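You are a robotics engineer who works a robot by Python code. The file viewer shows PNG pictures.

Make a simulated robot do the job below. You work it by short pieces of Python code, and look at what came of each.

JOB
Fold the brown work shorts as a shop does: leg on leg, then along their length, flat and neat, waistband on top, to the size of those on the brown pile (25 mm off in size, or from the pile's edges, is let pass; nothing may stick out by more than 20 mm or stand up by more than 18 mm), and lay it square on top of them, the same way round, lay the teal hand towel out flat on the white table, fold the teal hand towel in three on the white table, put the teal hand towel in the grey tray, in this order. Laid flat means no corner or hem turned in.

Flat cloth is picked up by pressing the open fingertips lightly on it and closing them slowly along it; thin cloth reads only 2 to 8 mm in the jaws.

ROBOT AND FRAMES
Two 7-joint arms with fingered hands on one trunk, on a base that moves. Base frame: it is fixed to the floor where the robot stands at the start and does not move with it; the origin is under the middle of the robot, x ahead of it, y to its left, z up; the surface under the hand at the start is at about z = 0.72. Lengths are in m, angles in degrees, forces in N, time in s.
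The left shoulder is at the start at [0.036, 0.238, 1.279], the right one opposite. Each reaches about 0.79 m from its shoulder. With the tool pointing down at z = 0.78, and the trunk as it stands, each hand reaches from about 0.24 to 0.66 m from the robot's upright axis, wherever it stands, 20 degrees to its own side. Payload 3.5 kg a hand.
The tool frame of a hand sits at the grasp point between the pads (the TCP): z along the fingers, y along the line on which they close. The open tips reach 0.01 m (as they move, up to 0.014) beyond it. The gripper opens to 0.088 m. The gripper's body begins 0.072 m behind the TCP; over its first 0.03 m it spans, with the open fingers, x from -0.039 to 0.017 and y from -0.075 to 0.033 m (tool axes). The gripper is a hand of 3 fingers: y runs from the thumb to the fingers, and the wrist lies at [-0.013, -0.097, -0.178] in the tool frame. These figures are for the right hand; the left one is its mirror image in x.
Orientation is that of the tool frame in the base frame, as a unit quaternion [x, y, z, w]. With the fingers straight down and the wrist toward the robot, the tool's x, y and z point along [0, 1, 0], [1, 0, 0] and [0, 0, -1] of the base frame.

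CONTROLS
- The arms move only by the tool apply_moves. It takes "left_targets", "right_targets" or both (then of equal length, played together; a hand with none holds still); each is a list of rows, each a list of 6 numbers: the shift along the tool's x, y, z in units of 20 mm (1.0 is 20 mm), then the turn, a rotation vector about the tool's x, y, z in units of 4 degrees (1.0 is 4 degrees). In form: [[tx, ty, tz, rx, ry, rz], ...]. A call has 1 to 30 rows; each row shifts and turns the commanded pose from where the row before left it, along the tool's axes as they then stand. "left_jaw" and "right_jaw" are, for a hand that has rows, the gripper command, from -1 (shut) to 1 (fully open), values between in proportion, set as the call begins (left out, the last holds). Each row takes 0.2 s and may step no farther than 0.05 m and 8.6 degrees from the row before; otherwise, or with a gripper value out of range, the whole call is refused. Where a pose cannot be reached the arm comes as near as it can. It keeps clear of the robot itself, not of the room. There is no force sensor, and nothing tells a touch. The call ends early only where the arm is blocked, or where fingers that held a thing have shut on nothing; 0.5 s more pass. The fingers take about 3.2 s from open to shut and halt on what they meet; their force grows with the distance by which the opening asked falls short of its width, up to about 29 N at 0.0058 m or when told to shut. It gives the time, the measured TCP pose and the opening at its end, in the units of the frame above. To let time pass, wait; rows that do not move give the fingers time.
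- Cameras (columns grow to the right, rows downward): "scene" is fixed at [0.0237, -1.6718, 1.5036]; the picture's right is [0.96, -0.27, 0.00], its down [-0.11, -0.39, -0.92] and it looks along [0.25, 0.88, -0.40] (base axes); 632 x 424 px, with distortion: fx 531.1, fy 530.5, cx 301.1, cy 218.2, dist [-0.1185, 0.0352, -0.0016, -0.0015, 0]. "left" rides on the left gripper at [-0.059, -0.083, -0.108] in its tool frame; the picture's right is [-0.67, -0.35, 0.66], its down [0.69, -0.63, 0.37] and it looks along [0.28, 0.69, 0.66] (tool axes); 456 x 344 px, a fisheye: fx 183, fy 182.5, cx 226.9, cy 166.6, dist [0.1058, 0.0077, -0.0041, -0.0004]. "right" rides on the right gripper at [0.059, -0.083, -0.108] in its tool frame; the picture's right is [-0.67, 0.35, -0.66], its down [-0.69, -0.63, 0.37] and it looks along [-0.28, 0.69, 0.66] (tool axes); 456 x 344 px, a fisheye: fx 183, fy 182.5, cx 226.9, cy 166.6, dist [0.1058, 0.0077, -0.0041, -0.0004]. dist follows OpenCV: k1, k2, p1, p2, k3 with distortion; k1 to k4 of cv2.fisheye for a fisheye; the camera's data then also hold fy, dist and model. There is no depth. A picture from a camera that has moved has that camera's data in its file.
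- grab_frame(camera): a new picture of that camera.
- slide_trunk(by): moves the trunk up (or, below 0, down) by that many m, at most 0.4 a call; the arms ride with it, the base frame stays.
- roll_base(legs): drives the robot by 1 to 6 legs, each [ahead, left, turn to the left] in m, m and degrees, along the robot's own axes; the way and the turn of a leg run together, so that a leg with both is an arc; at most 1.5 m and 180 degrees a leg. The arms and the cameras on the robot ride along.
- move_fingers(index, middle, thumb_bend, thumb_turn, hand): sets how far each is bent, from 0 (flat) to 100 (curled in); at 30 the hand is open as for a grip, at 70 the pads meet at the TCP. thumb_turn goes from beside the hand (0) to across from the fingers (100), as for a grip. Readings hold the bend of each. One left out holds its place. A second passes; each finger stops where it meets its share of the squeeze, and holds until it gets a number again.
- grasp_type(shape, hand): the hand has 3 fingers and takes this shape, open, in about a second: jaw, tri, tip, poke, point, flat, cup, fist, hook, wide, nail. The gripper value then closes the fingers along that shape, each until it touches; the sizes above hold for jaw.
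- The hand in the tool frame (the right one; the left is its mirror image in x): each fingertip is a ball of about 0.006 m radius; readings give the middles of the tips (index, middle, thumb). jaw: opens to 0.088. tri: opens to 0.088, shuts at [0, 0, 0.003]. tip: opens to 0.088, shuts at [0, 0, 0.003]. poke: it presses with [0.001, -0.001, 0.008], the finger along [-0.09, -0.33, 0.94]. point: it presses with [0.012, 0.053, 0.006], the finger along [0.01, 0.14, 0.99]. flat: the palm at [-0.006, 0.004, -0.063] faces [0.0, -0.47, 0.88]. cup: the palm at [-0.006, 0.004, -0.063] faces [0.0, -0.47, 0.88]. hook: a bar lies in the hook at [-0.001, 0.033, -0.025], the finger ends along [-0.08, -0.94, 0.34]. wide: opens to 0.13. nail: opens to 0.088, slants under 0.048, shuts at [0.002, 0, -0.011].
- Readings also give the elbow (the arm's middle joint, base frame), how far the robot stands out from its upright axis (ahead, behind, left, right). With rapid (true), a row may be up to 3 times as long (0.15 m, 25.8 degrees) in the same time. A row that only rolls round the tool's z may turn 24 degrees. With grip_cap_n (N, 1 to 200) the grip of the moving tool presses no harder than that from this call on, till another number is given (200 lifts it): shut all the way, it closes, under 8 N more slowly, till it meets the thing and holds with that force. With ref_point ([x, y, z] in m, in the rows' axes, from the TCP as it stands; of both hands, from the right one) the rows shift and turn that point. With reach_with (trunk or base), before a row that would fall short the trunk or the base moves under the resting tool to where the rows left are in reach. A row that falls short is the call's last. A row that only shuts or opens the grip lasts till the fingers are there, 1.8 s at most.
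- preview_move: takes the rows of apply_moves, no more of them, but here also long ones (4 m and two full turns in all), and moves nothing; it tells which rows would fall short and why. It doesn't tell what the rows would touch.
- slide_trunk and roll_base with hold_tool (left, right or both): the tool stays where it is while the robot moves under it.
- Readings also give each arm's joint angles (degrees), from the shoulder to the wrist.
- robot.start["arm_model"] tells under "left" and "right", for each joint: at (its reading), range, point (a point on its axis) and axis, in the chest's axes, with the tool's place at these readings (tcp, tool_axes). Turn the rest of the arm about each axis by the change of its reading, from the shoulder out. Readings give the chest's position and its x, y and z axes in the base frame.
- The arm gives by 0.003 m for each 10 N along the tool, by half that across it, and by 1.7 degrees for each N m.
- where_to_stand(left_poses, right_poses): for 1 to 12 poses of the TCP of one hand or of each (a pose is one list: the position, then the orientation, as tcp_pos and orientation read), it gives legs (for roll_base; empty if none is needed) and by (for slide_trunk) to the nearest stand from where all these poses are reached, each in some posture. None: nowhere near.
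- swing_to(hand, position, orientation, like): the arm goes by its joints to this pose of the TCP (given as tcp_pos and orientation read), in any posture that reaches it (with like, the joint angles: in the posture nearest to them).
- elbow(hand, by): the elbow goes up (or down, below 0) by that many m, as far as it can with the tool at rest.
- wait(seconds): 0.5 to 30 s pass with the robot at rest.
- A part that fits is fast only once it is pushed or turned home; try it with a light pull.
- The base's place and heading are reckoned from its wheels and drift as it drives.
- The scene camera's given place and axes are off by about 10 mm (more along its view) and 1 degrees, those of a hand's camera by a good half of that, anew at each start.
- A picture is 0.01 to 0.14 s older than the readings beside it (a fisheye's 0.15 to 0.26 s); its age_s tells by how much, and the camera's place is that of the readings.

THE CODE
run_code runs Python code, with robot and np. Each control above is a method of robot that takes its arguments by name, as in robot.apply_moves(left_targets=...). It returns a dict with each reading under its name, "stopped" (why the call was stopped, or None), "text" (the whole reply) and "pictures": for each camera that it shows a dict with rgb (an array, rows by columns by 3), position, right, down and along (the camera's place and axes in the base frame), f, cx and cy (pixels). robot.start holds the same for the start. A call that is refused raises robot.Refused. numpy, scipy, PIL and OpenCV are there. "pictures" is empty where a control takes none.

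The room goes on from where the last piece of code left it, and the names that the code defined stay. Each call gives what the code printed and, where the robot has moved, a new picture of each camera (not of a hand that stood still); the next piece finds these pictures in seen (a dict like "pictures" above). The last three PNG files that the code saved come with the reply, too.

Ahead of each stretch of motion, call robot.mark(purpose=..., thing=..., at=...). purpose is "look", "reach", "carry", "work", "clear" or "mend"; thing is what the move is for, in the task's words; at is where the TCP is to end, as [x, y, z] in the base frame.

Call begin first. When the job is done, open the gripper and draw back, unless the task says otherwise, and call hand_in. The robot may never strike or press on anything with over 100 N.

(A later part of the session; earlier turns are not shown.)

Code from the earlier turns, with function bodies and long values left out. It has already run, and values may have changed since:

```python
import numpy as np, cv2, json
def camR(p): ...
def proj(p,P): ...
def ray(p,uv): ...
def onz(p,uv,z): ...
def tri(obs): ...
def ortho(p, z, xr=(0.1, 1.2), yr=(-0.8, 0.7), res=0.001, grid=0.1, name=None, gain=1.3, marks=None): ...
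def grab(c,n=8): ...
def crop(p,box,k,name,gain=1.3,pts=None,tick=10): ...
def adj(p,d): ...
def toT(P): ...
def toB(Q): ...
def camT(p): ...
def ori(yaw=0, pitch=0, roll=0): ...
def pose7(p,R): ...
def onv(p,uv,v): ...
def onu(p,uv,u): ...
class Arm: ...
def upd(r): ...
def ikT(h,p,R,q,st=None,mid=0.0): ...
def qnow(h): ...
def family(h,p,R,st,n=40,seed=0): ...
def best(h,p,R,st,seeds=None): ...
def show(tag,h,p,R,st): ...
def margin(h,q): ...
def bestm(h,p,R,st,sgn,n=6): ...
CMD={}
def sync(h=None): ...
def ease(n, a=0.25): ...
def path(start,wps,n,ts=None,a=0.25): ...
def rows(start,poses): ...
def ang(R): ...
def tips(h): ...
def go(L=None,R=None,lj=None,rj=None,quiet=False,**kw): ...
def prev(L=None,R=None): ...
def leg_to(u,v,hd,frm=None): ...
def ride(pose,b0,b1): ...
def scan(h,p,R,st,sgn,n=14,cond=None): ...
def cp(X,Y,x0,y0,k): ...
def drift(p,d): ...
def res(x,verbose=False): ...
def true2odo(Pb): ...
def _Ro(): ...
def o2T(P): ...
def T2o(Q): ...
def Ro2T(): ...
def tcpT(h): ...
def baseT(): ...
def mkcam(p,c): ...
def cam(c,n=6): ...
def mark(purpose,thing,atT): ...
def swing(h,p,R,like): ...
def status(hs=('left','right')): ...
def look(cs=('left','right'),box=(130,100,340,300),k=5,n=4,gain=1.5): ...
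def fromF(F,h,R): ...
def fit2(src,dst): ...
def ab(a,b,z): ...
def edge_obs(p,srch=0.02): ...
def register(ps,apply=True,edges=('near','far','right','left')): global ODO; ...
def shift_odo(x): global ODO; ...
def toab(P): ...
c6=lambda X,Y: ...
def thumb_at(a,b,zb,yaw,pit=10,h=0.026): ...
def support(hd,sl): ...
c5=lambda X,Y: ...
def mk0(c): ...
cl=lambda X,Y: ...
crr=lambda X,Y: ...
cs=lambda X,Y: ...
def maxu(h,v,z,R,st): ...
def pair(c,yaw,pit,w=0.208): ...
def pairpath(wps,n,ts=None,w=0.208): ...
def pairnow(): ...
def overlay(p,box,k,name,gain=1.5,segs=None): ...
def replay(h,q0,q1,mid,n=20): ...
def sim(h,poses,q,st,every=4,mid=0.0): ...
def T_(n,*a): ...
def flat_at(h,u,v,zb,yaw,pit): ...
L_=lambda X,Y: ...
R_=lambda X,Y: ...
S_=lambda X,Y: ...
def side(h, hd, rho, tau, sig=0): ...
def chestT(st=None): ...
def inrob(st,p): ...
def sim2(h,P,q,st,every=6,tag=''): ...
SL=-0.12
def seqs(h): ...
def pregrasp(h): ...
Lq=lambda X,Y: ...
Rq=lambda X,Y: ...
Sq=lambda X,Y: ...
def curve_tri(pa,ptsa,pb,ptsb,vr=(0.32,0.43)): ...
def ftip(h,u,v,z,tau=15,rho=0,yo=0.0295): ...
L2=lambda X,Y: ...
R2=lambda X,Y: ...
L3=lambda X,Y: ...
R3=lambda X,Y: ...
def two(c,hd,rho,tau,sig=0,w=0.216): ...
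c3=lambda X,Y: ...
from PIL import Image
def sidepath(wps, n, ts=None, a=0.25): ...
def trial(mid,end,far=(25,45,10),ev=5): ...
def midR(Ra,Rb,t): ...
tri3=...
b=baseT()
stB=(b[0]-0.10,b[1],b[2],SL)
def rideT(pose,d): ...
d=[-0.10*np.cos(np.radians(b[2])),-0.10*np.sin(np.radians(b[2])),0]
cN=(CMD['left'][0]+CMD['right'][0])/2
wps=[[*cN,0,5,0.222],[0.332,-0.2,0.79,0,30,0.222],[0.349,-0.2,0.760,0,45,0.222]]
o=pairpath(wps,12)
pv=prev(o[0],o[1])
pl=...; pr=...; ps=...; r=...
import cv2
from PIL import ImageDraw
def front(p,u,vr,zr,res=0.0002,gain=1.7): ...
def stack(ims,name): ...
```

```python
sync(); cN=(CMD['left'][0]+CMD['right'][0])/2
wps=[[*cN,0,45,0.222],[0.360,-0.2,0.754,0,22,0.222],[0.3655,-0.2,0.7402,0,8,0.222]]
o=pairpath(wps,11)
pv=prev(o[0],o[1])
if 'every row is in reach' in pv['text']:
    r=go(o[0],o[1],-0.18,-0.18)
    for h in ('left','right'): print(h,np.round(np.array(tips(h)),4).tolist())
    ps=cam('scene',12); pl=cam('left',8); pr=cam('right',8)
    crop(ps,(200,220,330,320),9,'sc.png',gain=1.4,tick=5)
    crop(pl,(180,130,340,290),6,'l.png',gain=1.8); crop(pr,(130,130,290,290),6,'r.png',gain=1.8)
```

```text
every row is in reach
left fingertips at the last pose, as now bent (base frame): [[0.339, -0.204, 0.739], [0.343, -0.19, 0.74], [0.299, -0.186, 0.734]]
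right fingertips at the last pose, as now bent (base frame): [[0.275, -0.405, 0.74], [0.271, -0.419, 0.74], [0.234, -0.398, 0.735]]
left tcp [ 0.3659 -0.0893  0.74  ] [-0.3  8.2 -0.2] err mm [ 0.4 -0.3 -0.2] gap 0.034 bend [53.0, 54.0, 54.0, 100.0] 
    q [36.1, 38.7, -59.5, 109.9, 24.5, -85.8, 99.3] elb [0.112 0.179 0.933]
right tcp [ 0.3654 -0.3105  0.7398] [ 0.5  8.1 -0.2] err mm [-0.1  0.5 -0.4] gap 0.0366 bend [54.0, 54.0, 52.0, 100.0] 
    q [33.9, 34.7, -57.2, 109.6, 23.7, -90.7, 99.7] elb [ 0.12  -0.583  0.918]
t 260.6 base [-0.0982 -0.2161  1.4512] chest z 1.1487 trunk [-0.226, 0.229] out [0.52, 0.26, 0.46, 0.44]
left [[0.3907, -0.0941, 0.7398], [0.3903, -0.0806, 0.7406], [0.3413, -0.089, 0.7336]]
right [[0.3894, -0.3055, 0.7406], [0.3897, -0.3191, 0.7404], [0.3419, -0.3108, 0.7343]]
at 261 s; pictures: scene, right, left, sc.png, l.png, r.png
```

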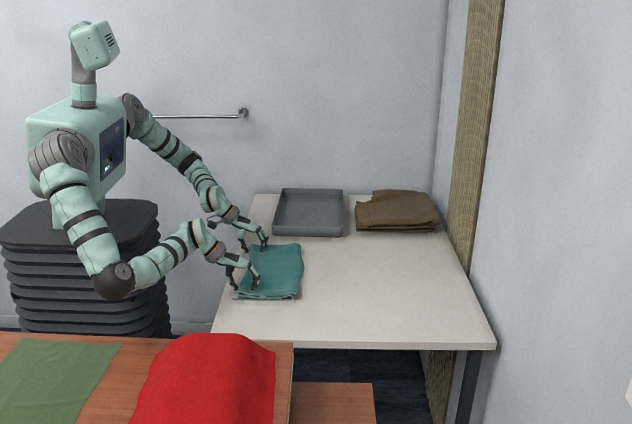

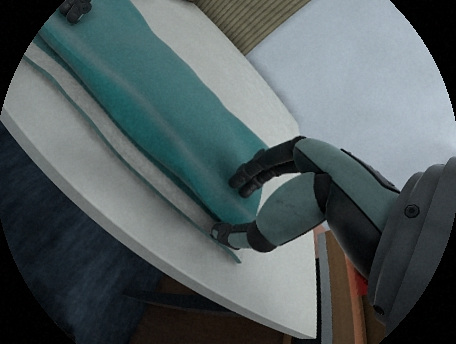

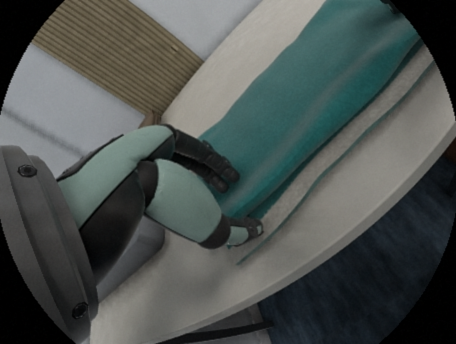

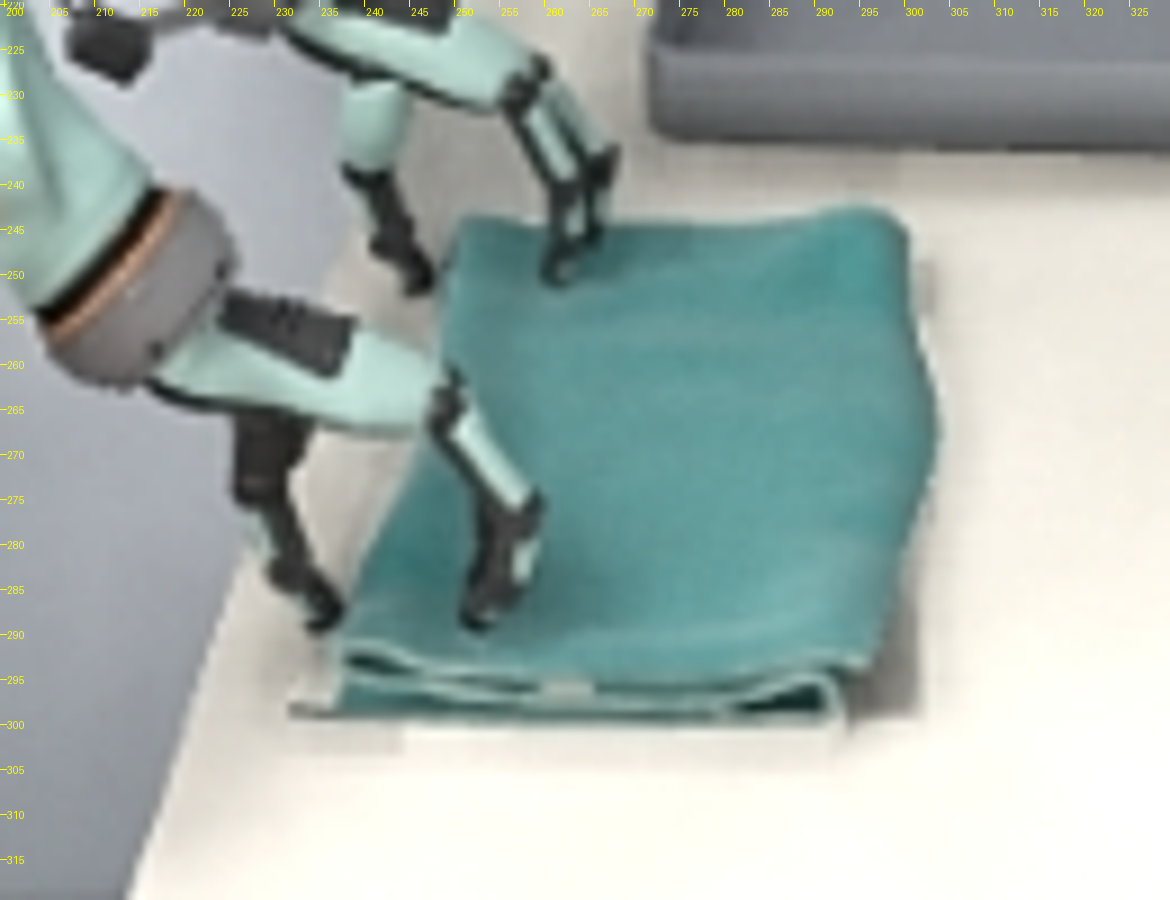

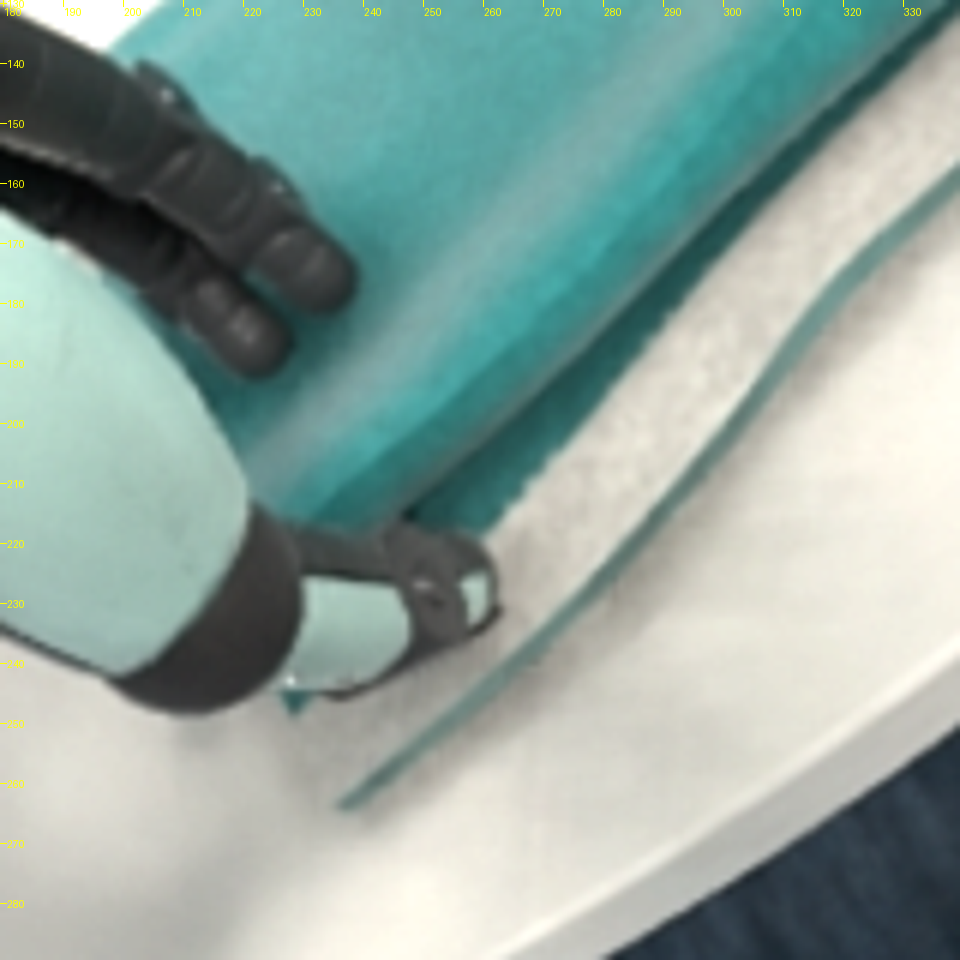

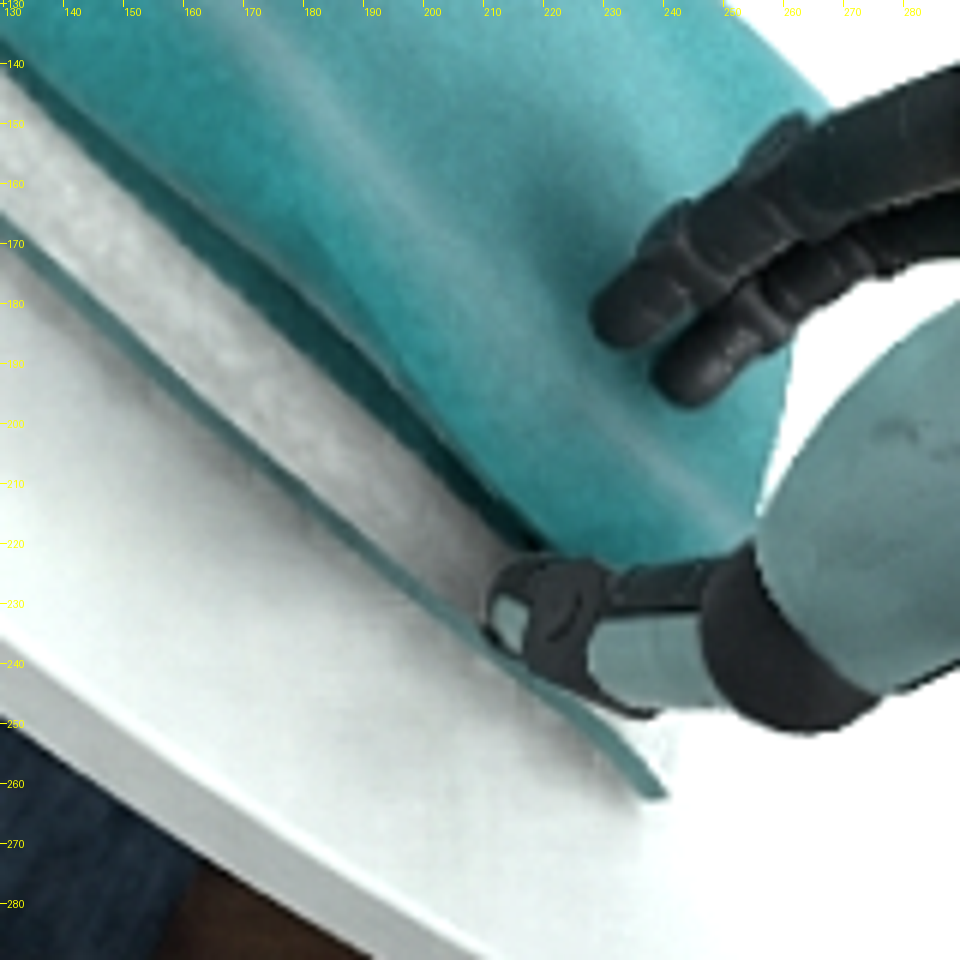

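```python
PLx=[];PRx=[]
for u,z,pit in [(0.3658,0.7386,5),(0.368,0.7384,5),(0.371,0.7386,5),(0.374,0.7388,6),(0.377,0.739,7),(0.3795,0.7392,8),(0.381,0.7395,8)]:
    l,r_=pair([u,-0.2,z],0,pit,0.222); PLx.append(l);PRx.append(r_)
r=go(PLx,PRx,-1,-1)
for h in ('left','right'): print(h,np.round(np.array(tips(h)),4).tolist())
ps=cam('scene',12); pl=cam('left',8); pr=cam('right',8)
crop(ps,(200,220,330,320),9,'sc.png',gain=1.4,tick=5)
crop(pl,(180,130,340,290),6,'l.png',gain=1.8); crop(pr,(130,130,290,290),6,'r.png',gain=1.8)
```

```text
left tcp [ 0.3816 -0.0899  0.7405] [-0.3  8.1 -0.2] err mm [ 0.6 -0.9  1. ] gap 0.0 bend [68.0, 70.0, 70.0, 100.0] 
    q [37.7, 37.9, -58.9, 106.9, 25.4, -83.8, 97.5] elb [0.12  0.174 0.936]
right tcp [ 0.3809 -0.3107  0.7404] [-0.   7.6 -0.2] err mm [-0.1  0.3  0.9] gap 0.0 bend [69.0, 70.0, 70.0, 100.0] 
    q [36.2, 34.4, -57.1, 106.7, 25.4, -89.2, 99.1] elb [ 0.132 -0.58   0.924]
t 262.5 base [-0.0982 -0.2161  1.4512] chest z 1.149 trunk [-0.226, 0.229] out [0.51, 0.26, 0.45, 0.44]
left [[0.3855, -0.096, 0.7371], [0.3852, -0.0809, 0.7359], [0.3677, -0.0892, 0.734]]
right [[0.384, -0.3047, 0.7369], [0.3859, -0.321, 0.7362], [0.3676, -0.3109, 0.7347]]
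at 262 s; pictures: scene, right, left, sc.png, l.png, r.png
```

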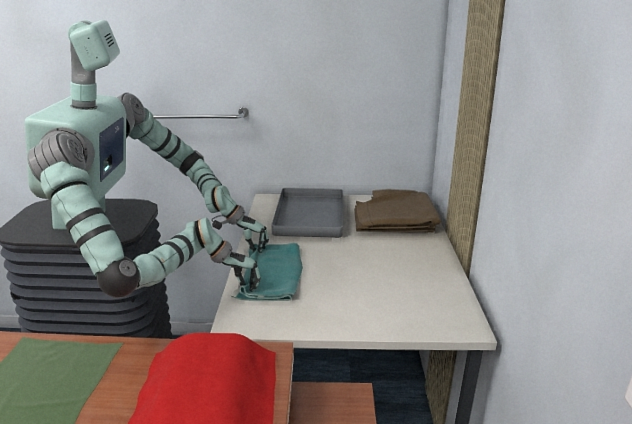

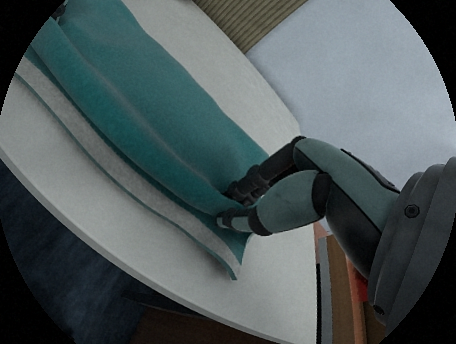

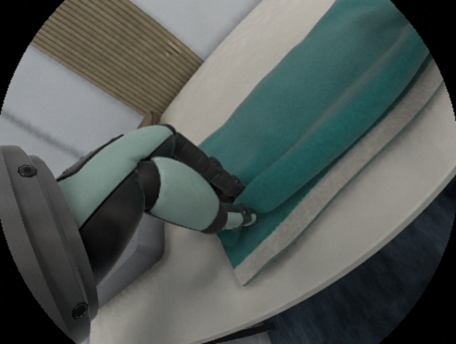

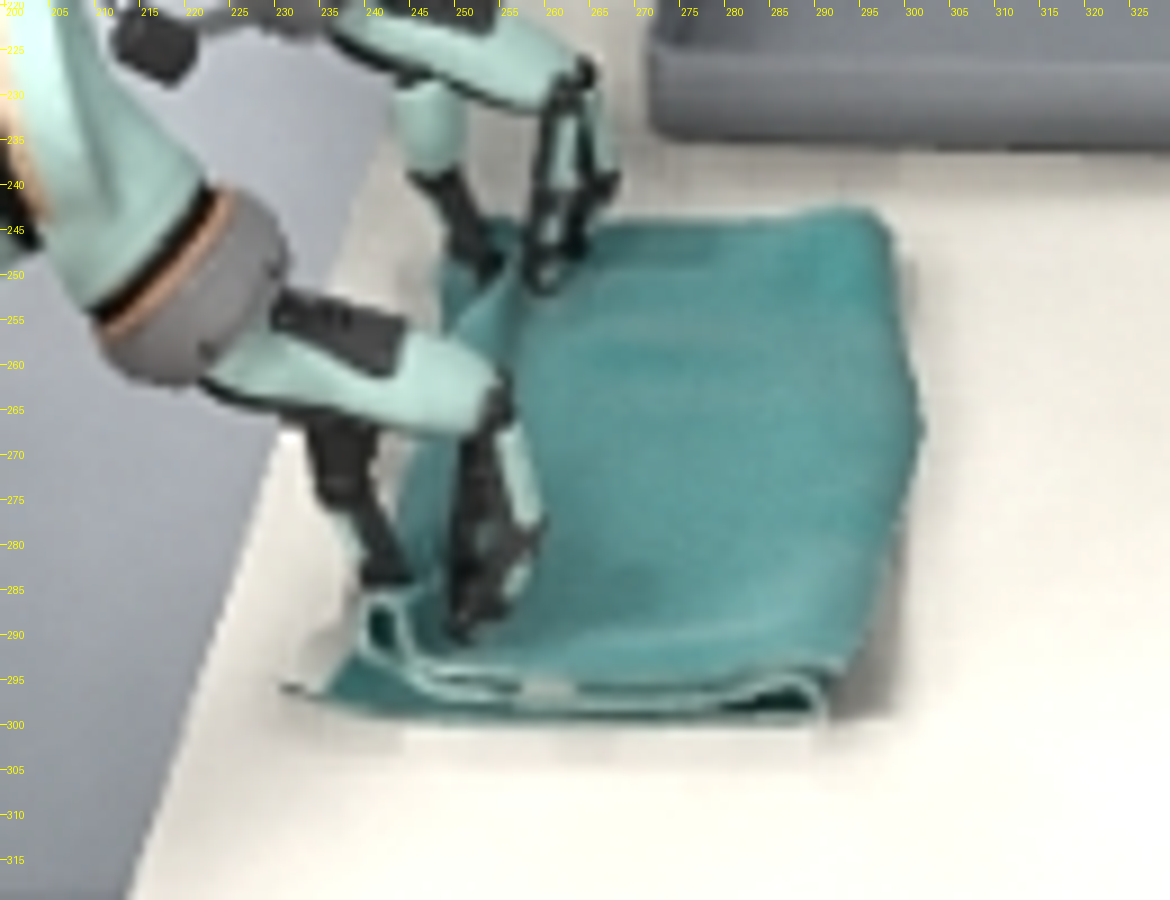

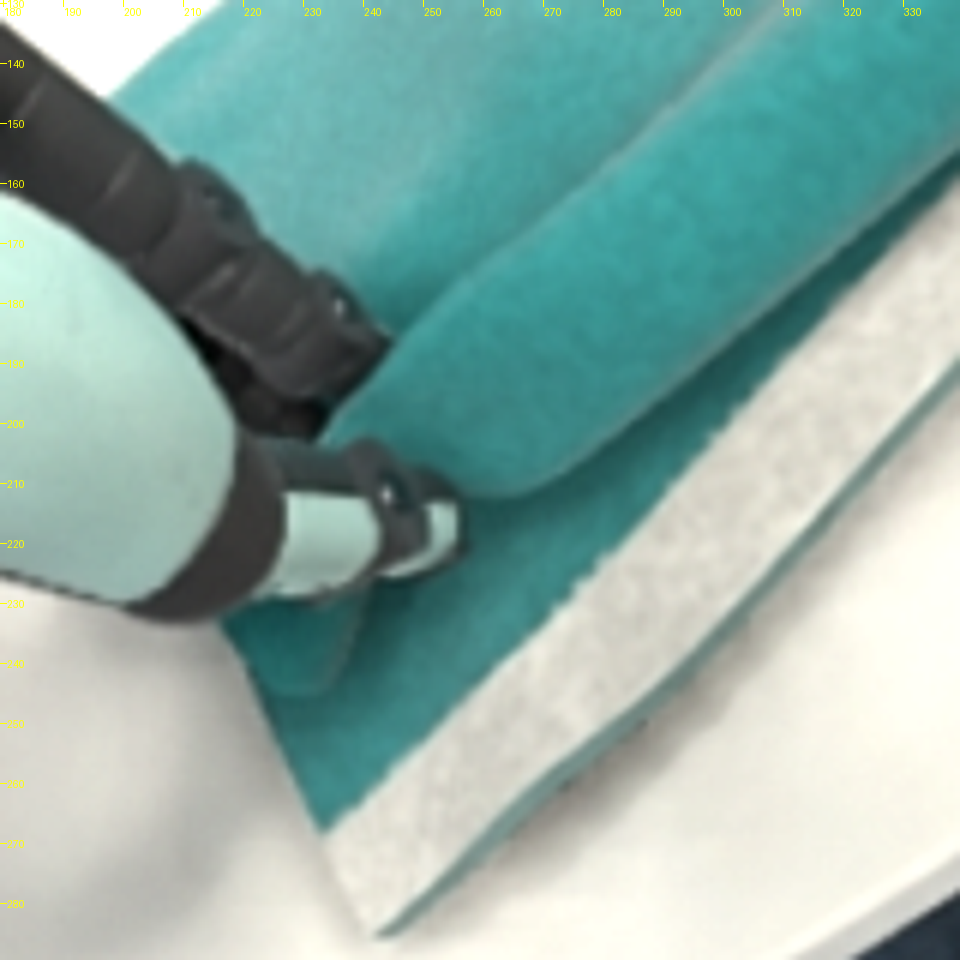

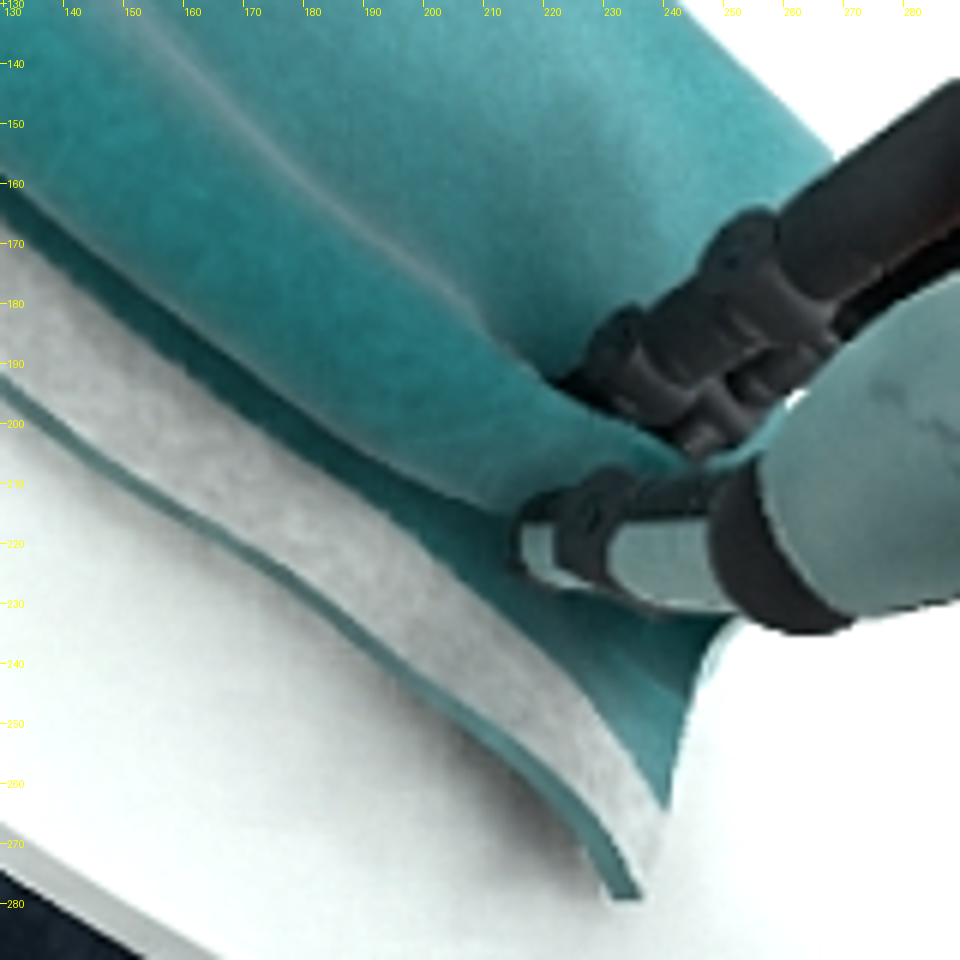

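```python
sync(); cN=(CMD['left'][0]+CMD['right'][0])/2
wps=[[*cN,0,8,0.221],[0.392,-0.2,0.768,0,12,0.222],[0.408,-0.2,0.80,0,16,0.223],[0.410,-0.2,0.82,0,18,0.223]]
o=pairpath(wps,10)
pv=prev(o[0],o[1])
if 'every row is in reach' in pv['text']:
    r=go(o[0],o[1])
    for h in ('left','right'): print(h,np.round(np.array(tips(h)),4).tolist())
    ps=cam('scene',12); pl=cam('left',8); pr=cam('right',8)
    crop(ps,(200,215,330,315),9,'sc.png',gain=1.4,tick=5)
    tri3((0.29,0.55),(-0.40,0.0),z=0.724,res=0.0007)
```

```text
every row is in reach
left fingertips at the last pose, as now bent (base frame): [[0.365, -0.21, 0.816], [0.369, -0.197, 0.815], [0.35, -0.2, 0.81]]
right fingertips at the last pose, as now bent (base frame): [[0.3, -0.413, 0.816], [0.297, -0.429, 0.816], [0.284, -0.414, 0.811]]
left tcp [ 0.4102 -0.0876  0.8186] [ 0.4 17.7  0.2] err mm [ 0.2  0.9 -1.4] gap 0.0 bend [69.0, 71.0, 69.0, 100.0] 
    q [40.4, 39.8, -54.4, 114.5, 24.1, -90.6, 99.0] elb [0.132 0.18  0.95 ]
right tcp [ 0.4096 -0.3114  0.8192] [ 0.  18.   0.2] err mm [-0.4  0.1 -0.8] gap 0.0 bend [70.0, 71.0, 70.0, 100.0] 
    q [38.6, 36.3, -52.9, 114.7, 23.0, -94.6, 99.8] elb [ 0.143 -0.587  0.936]
t 265.0 base [-0.0982 -0.2161  1.4512] chest z 1.1486 trunk [-0.226, 0.229] out [0.54, 0.26, 0.46, 0.45]
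left [[0.4142, -0.0934, 0.8151], [0.4147, -0.0787, 0.8166], [0.4015, -0.0871, 0.813]]
right [[0.4118, -0.3056, 0.8179], [0.4123, -0.3197, 0.8167], [0.4015, -0.3101, 0.8125]]
at 265 s; pictures: scene, right, left, sc.png, o.png
```

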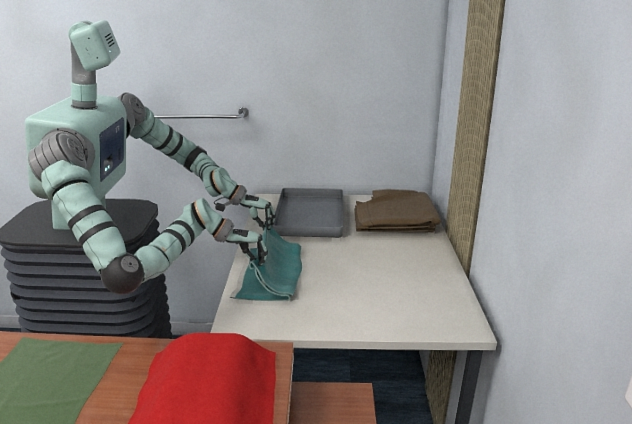

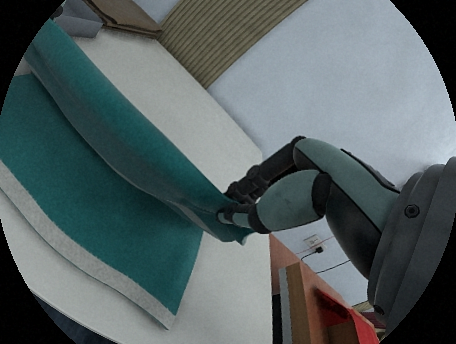

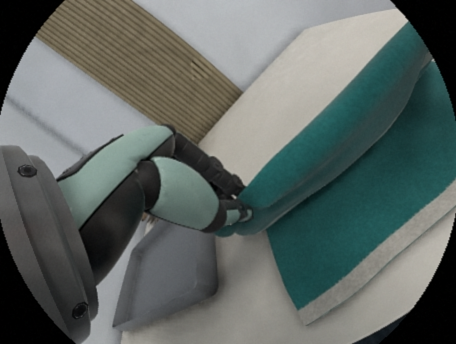

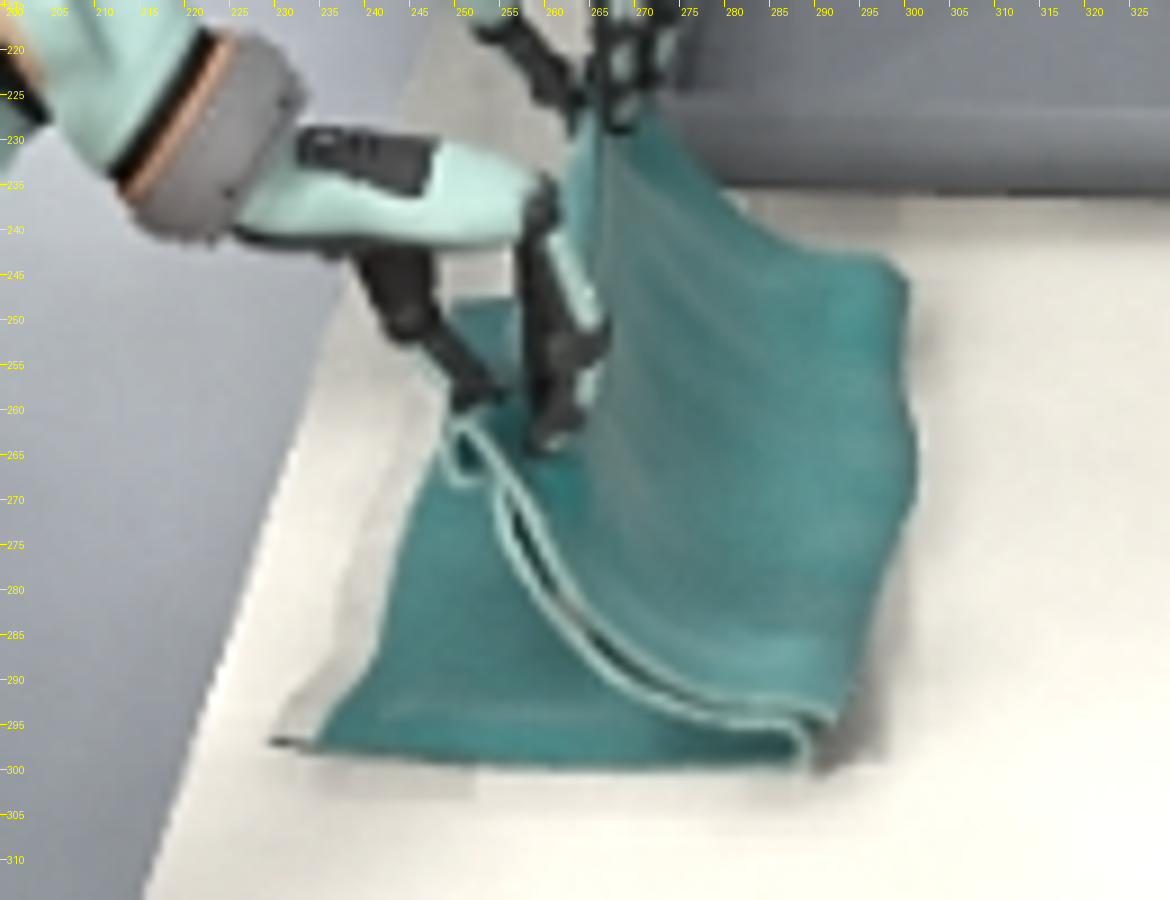

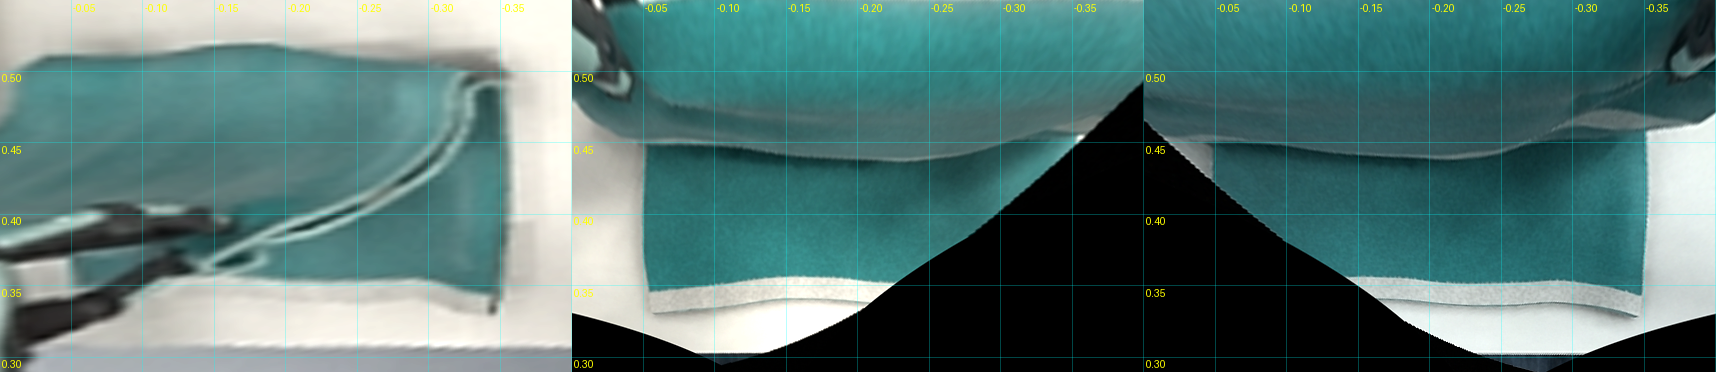

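```python
wps=[[0.410,-0.2,0.82,0,18,0.223],[0.413,-0.2,0.837,0,18,0.224]]
o=pairpath(wps,4)
r=go(o[0],o[1])
ps=cam('scene',16); pl=cam('left',8); pr=cam('right',8)
crop(ps,(200,215,330,315),9,'sc.png',gain=1.4,tick=5)
tri3((0.29,0.55),(-0.40,0.0),z=0.724,res=0.0007)
```

```text
left tcp [ 0.4132 -0.0877  0.8354] [ 0.4 17.7  0.2] err mm [ 0.2  0.3 -1.6] gap 0.0 bend [69.0, 71.0, 69.0, 100.0] 
    q [41.9, 40.3, -53.5, 116.0, 27.3, -93.0, 99.0] elb [0.139 0.181 0.957]
right tcp [ 0.413  -0.3119  0.836 ] [ 0.2 18.   0.2] err mm [-0.   0.1 -1. ] gap 0.0 bend [70.0, 71.0, 70.0, 100.0] 
    q [39.4, 36.3, -51.0, 116.1, 25.8, -96.9, 98.8] elb [ 0.147 -0.586  0.94 ]
t 266.1 base [-0.0982 -0.2161  1.4512] chest z 1.1491 trunk [-0.226, 0.229] out [0.54, 0.26, 0.46, 0.45]
at 266 s; pictures: scene, right, left, sc.png, o.png
```

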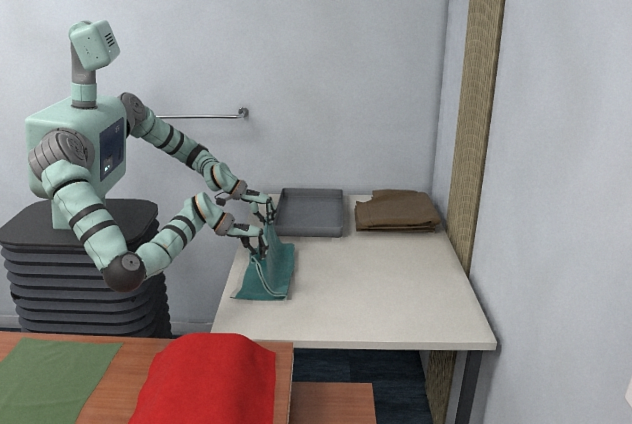

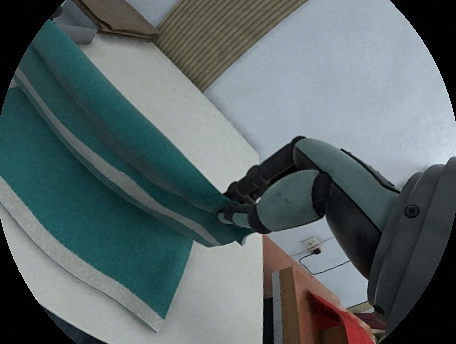

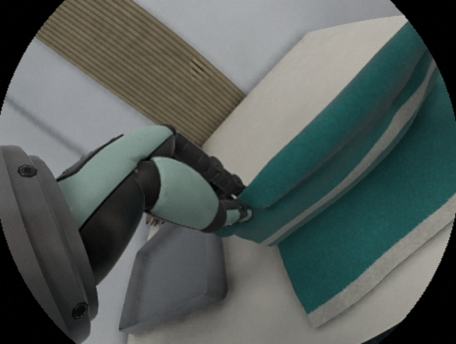

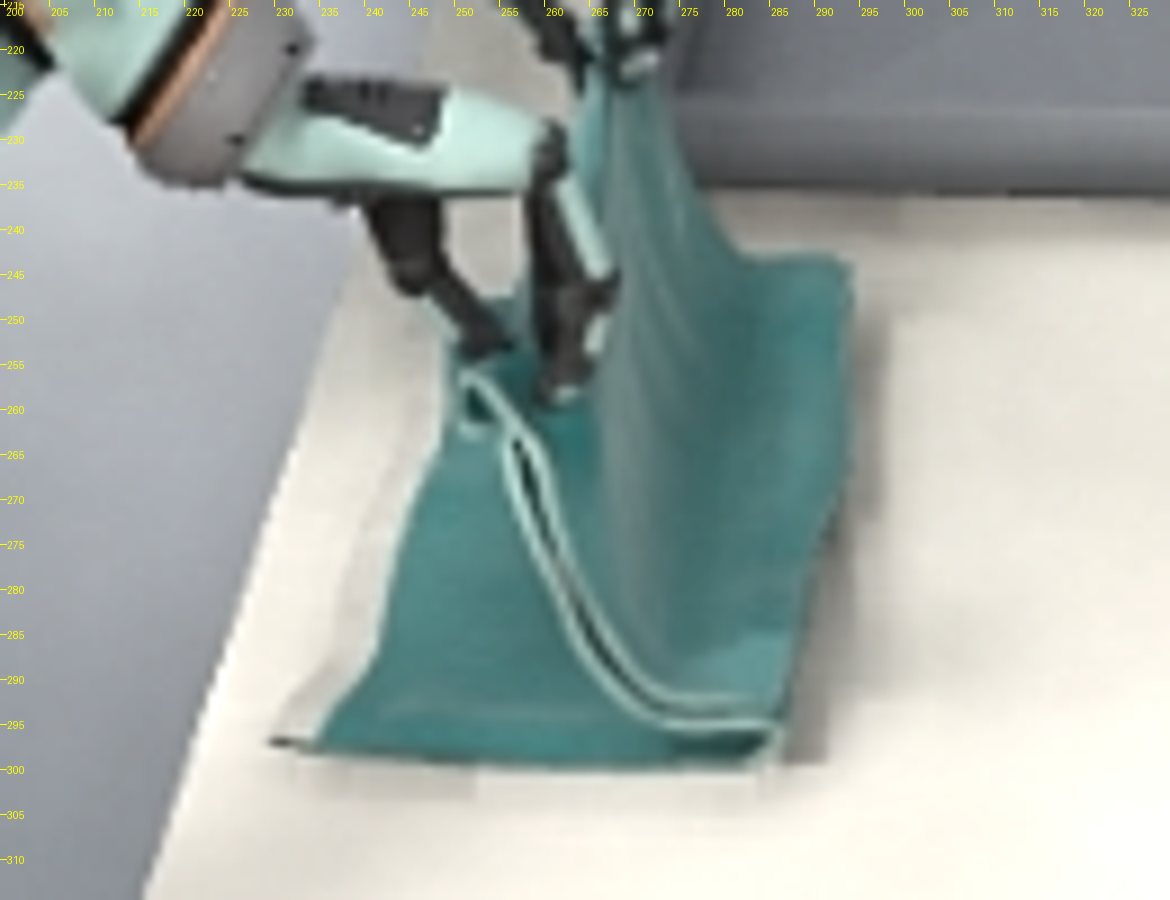

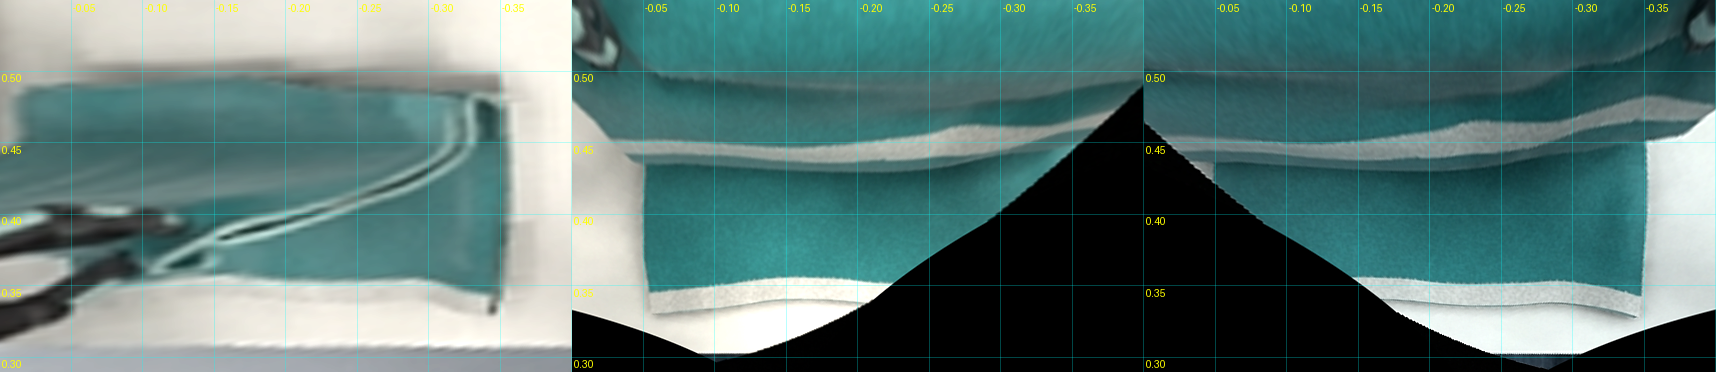

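```python
V0=-0.35
mid=[cp(X,Y,200,215,9) for X,Y in [(778,727),(730,724),(675,724),(635,707),(595,662),(560,595),(525,520),(508,470),(505,430),(490,422),(468,430),(460,400),(466,373)]]
top=[cp(X,Y,200,215,9) for X,Y in [(466,373),(495,390),(530,440),(550,510),(580,595),(620,660),(660,695),(720,700),(778,705)]]
M=np.array([onv(ps,p,V0)[0] for p in mid]); Tp=np.array([onv(ps,p,V0)[0] for p in top])
print(M[:,[0,2]].round(4).tolist(), np.linalg.norm(np.diff(M,axis=0),axis=1).cumsum().round(4))
print(Tp[:,[0,2]].round(4).tolist(), np.linalg.norm(np.diff(Tp,axis=0),axis=1).cumsum().round(4))
print(onv(ps,cp(268,741,200,215,9),V0), onv(ps,cp(760,765,200,215,9),V0))
```

```text
[[0.4846, 0.7368], [0.4703, 0.7375], [0.4538, 0.7371], [0.442, 0.7428], [0.4305, 0.7582], [0.4208, 0.7811], [0.4114, 0.8064], [0.407, 0.8231], [0.4067, 0.8364], [0.4024, 0.839], [0.3959, 0.8362], [0.394, 0.846], [0.3961, 0.855]] [0.0144 0.0308 0.044  0.0632 0.0881 0.1151 0.1323 0.1456 0.1506 0.1577 0.1678 0.1769]
[[0.3961, 0.855], [0.4043, 0.8496], [0.4139, 0.8332], [0.4189, 0.81], [0.4268, 0.7813], [0.438, 0.7591], [0.4496, 0.7472], [0.4675, 0.7458], [0.4847, 0.7445]] [0.0098 0.0287 0.0525 0.0823 0.1071 0.1238 0.1417 0.1591]
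[[ 0.3307 -0.35    0.7279]] [[ 0.479  -0.35    0.7232]]
at 266 s; pictures: none, as the robot has not moved
```

```python
wps=[[0.413,-0.2,0.837,0,18,0.224],[0.394,-0.2,0.807,0,22,0.224],[0.375,-0.2,0.777,0,26,0.223],[0.360,-0.2,0.751,0,28,0.222]]
o=pairpath(wps,11)
pv=prev(o[0],o[1])
if 'every row is in reach' in pv['text']:
    r=go(o[0],o[1])
    ps=cam('scene',16); pl=cam('left',8); pr=cam('right',8)
    crop(ps,(200,215,330,315),9,'sc.png',gain=1.4,tick=5)
    crop(pl,(180,100,400,300),5,'l.png',gain=1.8); crop(pr,(70,100,290,300),5,'r.png',gain=1.8)
```

```text
every row is in reach
left fingertips at the last pose, as now bent (base frame): [[0.317, -0.197, 0.748], [0.321, -0.183, 0.749], [0.308, -0.187, 0.742]]
right fingertips at the last pose, as now bent (base frame): [[0.253, -0.398, 0.748], [0.249, -0.411, 0.748], [0.242, -0.4, 0.741]]
left tcp [ 0.3601 -0.0889  0.7506] [ 0.3 27.6  0.2] err mm [ 0.1  0.1 -0.4] gap 0.0 bend [69.0, 71.0, 69.0, 100.0] 
    q [29.7, 38.5, -64.9, 111.5, -6.3, -83.2, 110.7] elb [0.08  0.183 0.917]
right tcp [ 0.3599 -0.3113  0.7502] [ 0.1 28.2  0.2] err mm [-0.1 -0.3 -0.8] gap 0.0 bend [70.0, 71.0, 70.0, 100.0] 
    q [28.5, 35.5, -64.5, 110.9, -7.5, -86.5, 111.8] elb [ 0.091 -0.591  0.906]
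t 268.8 base [-0.0982 -0.2161  1.4512] chest z 1.1492 trunk [-0.226, 0.229] out [0.48, 0.26, 0.46, 0.45]
at 269 s; pictures: scene, right, left, sc.png, l.png, r.png
```

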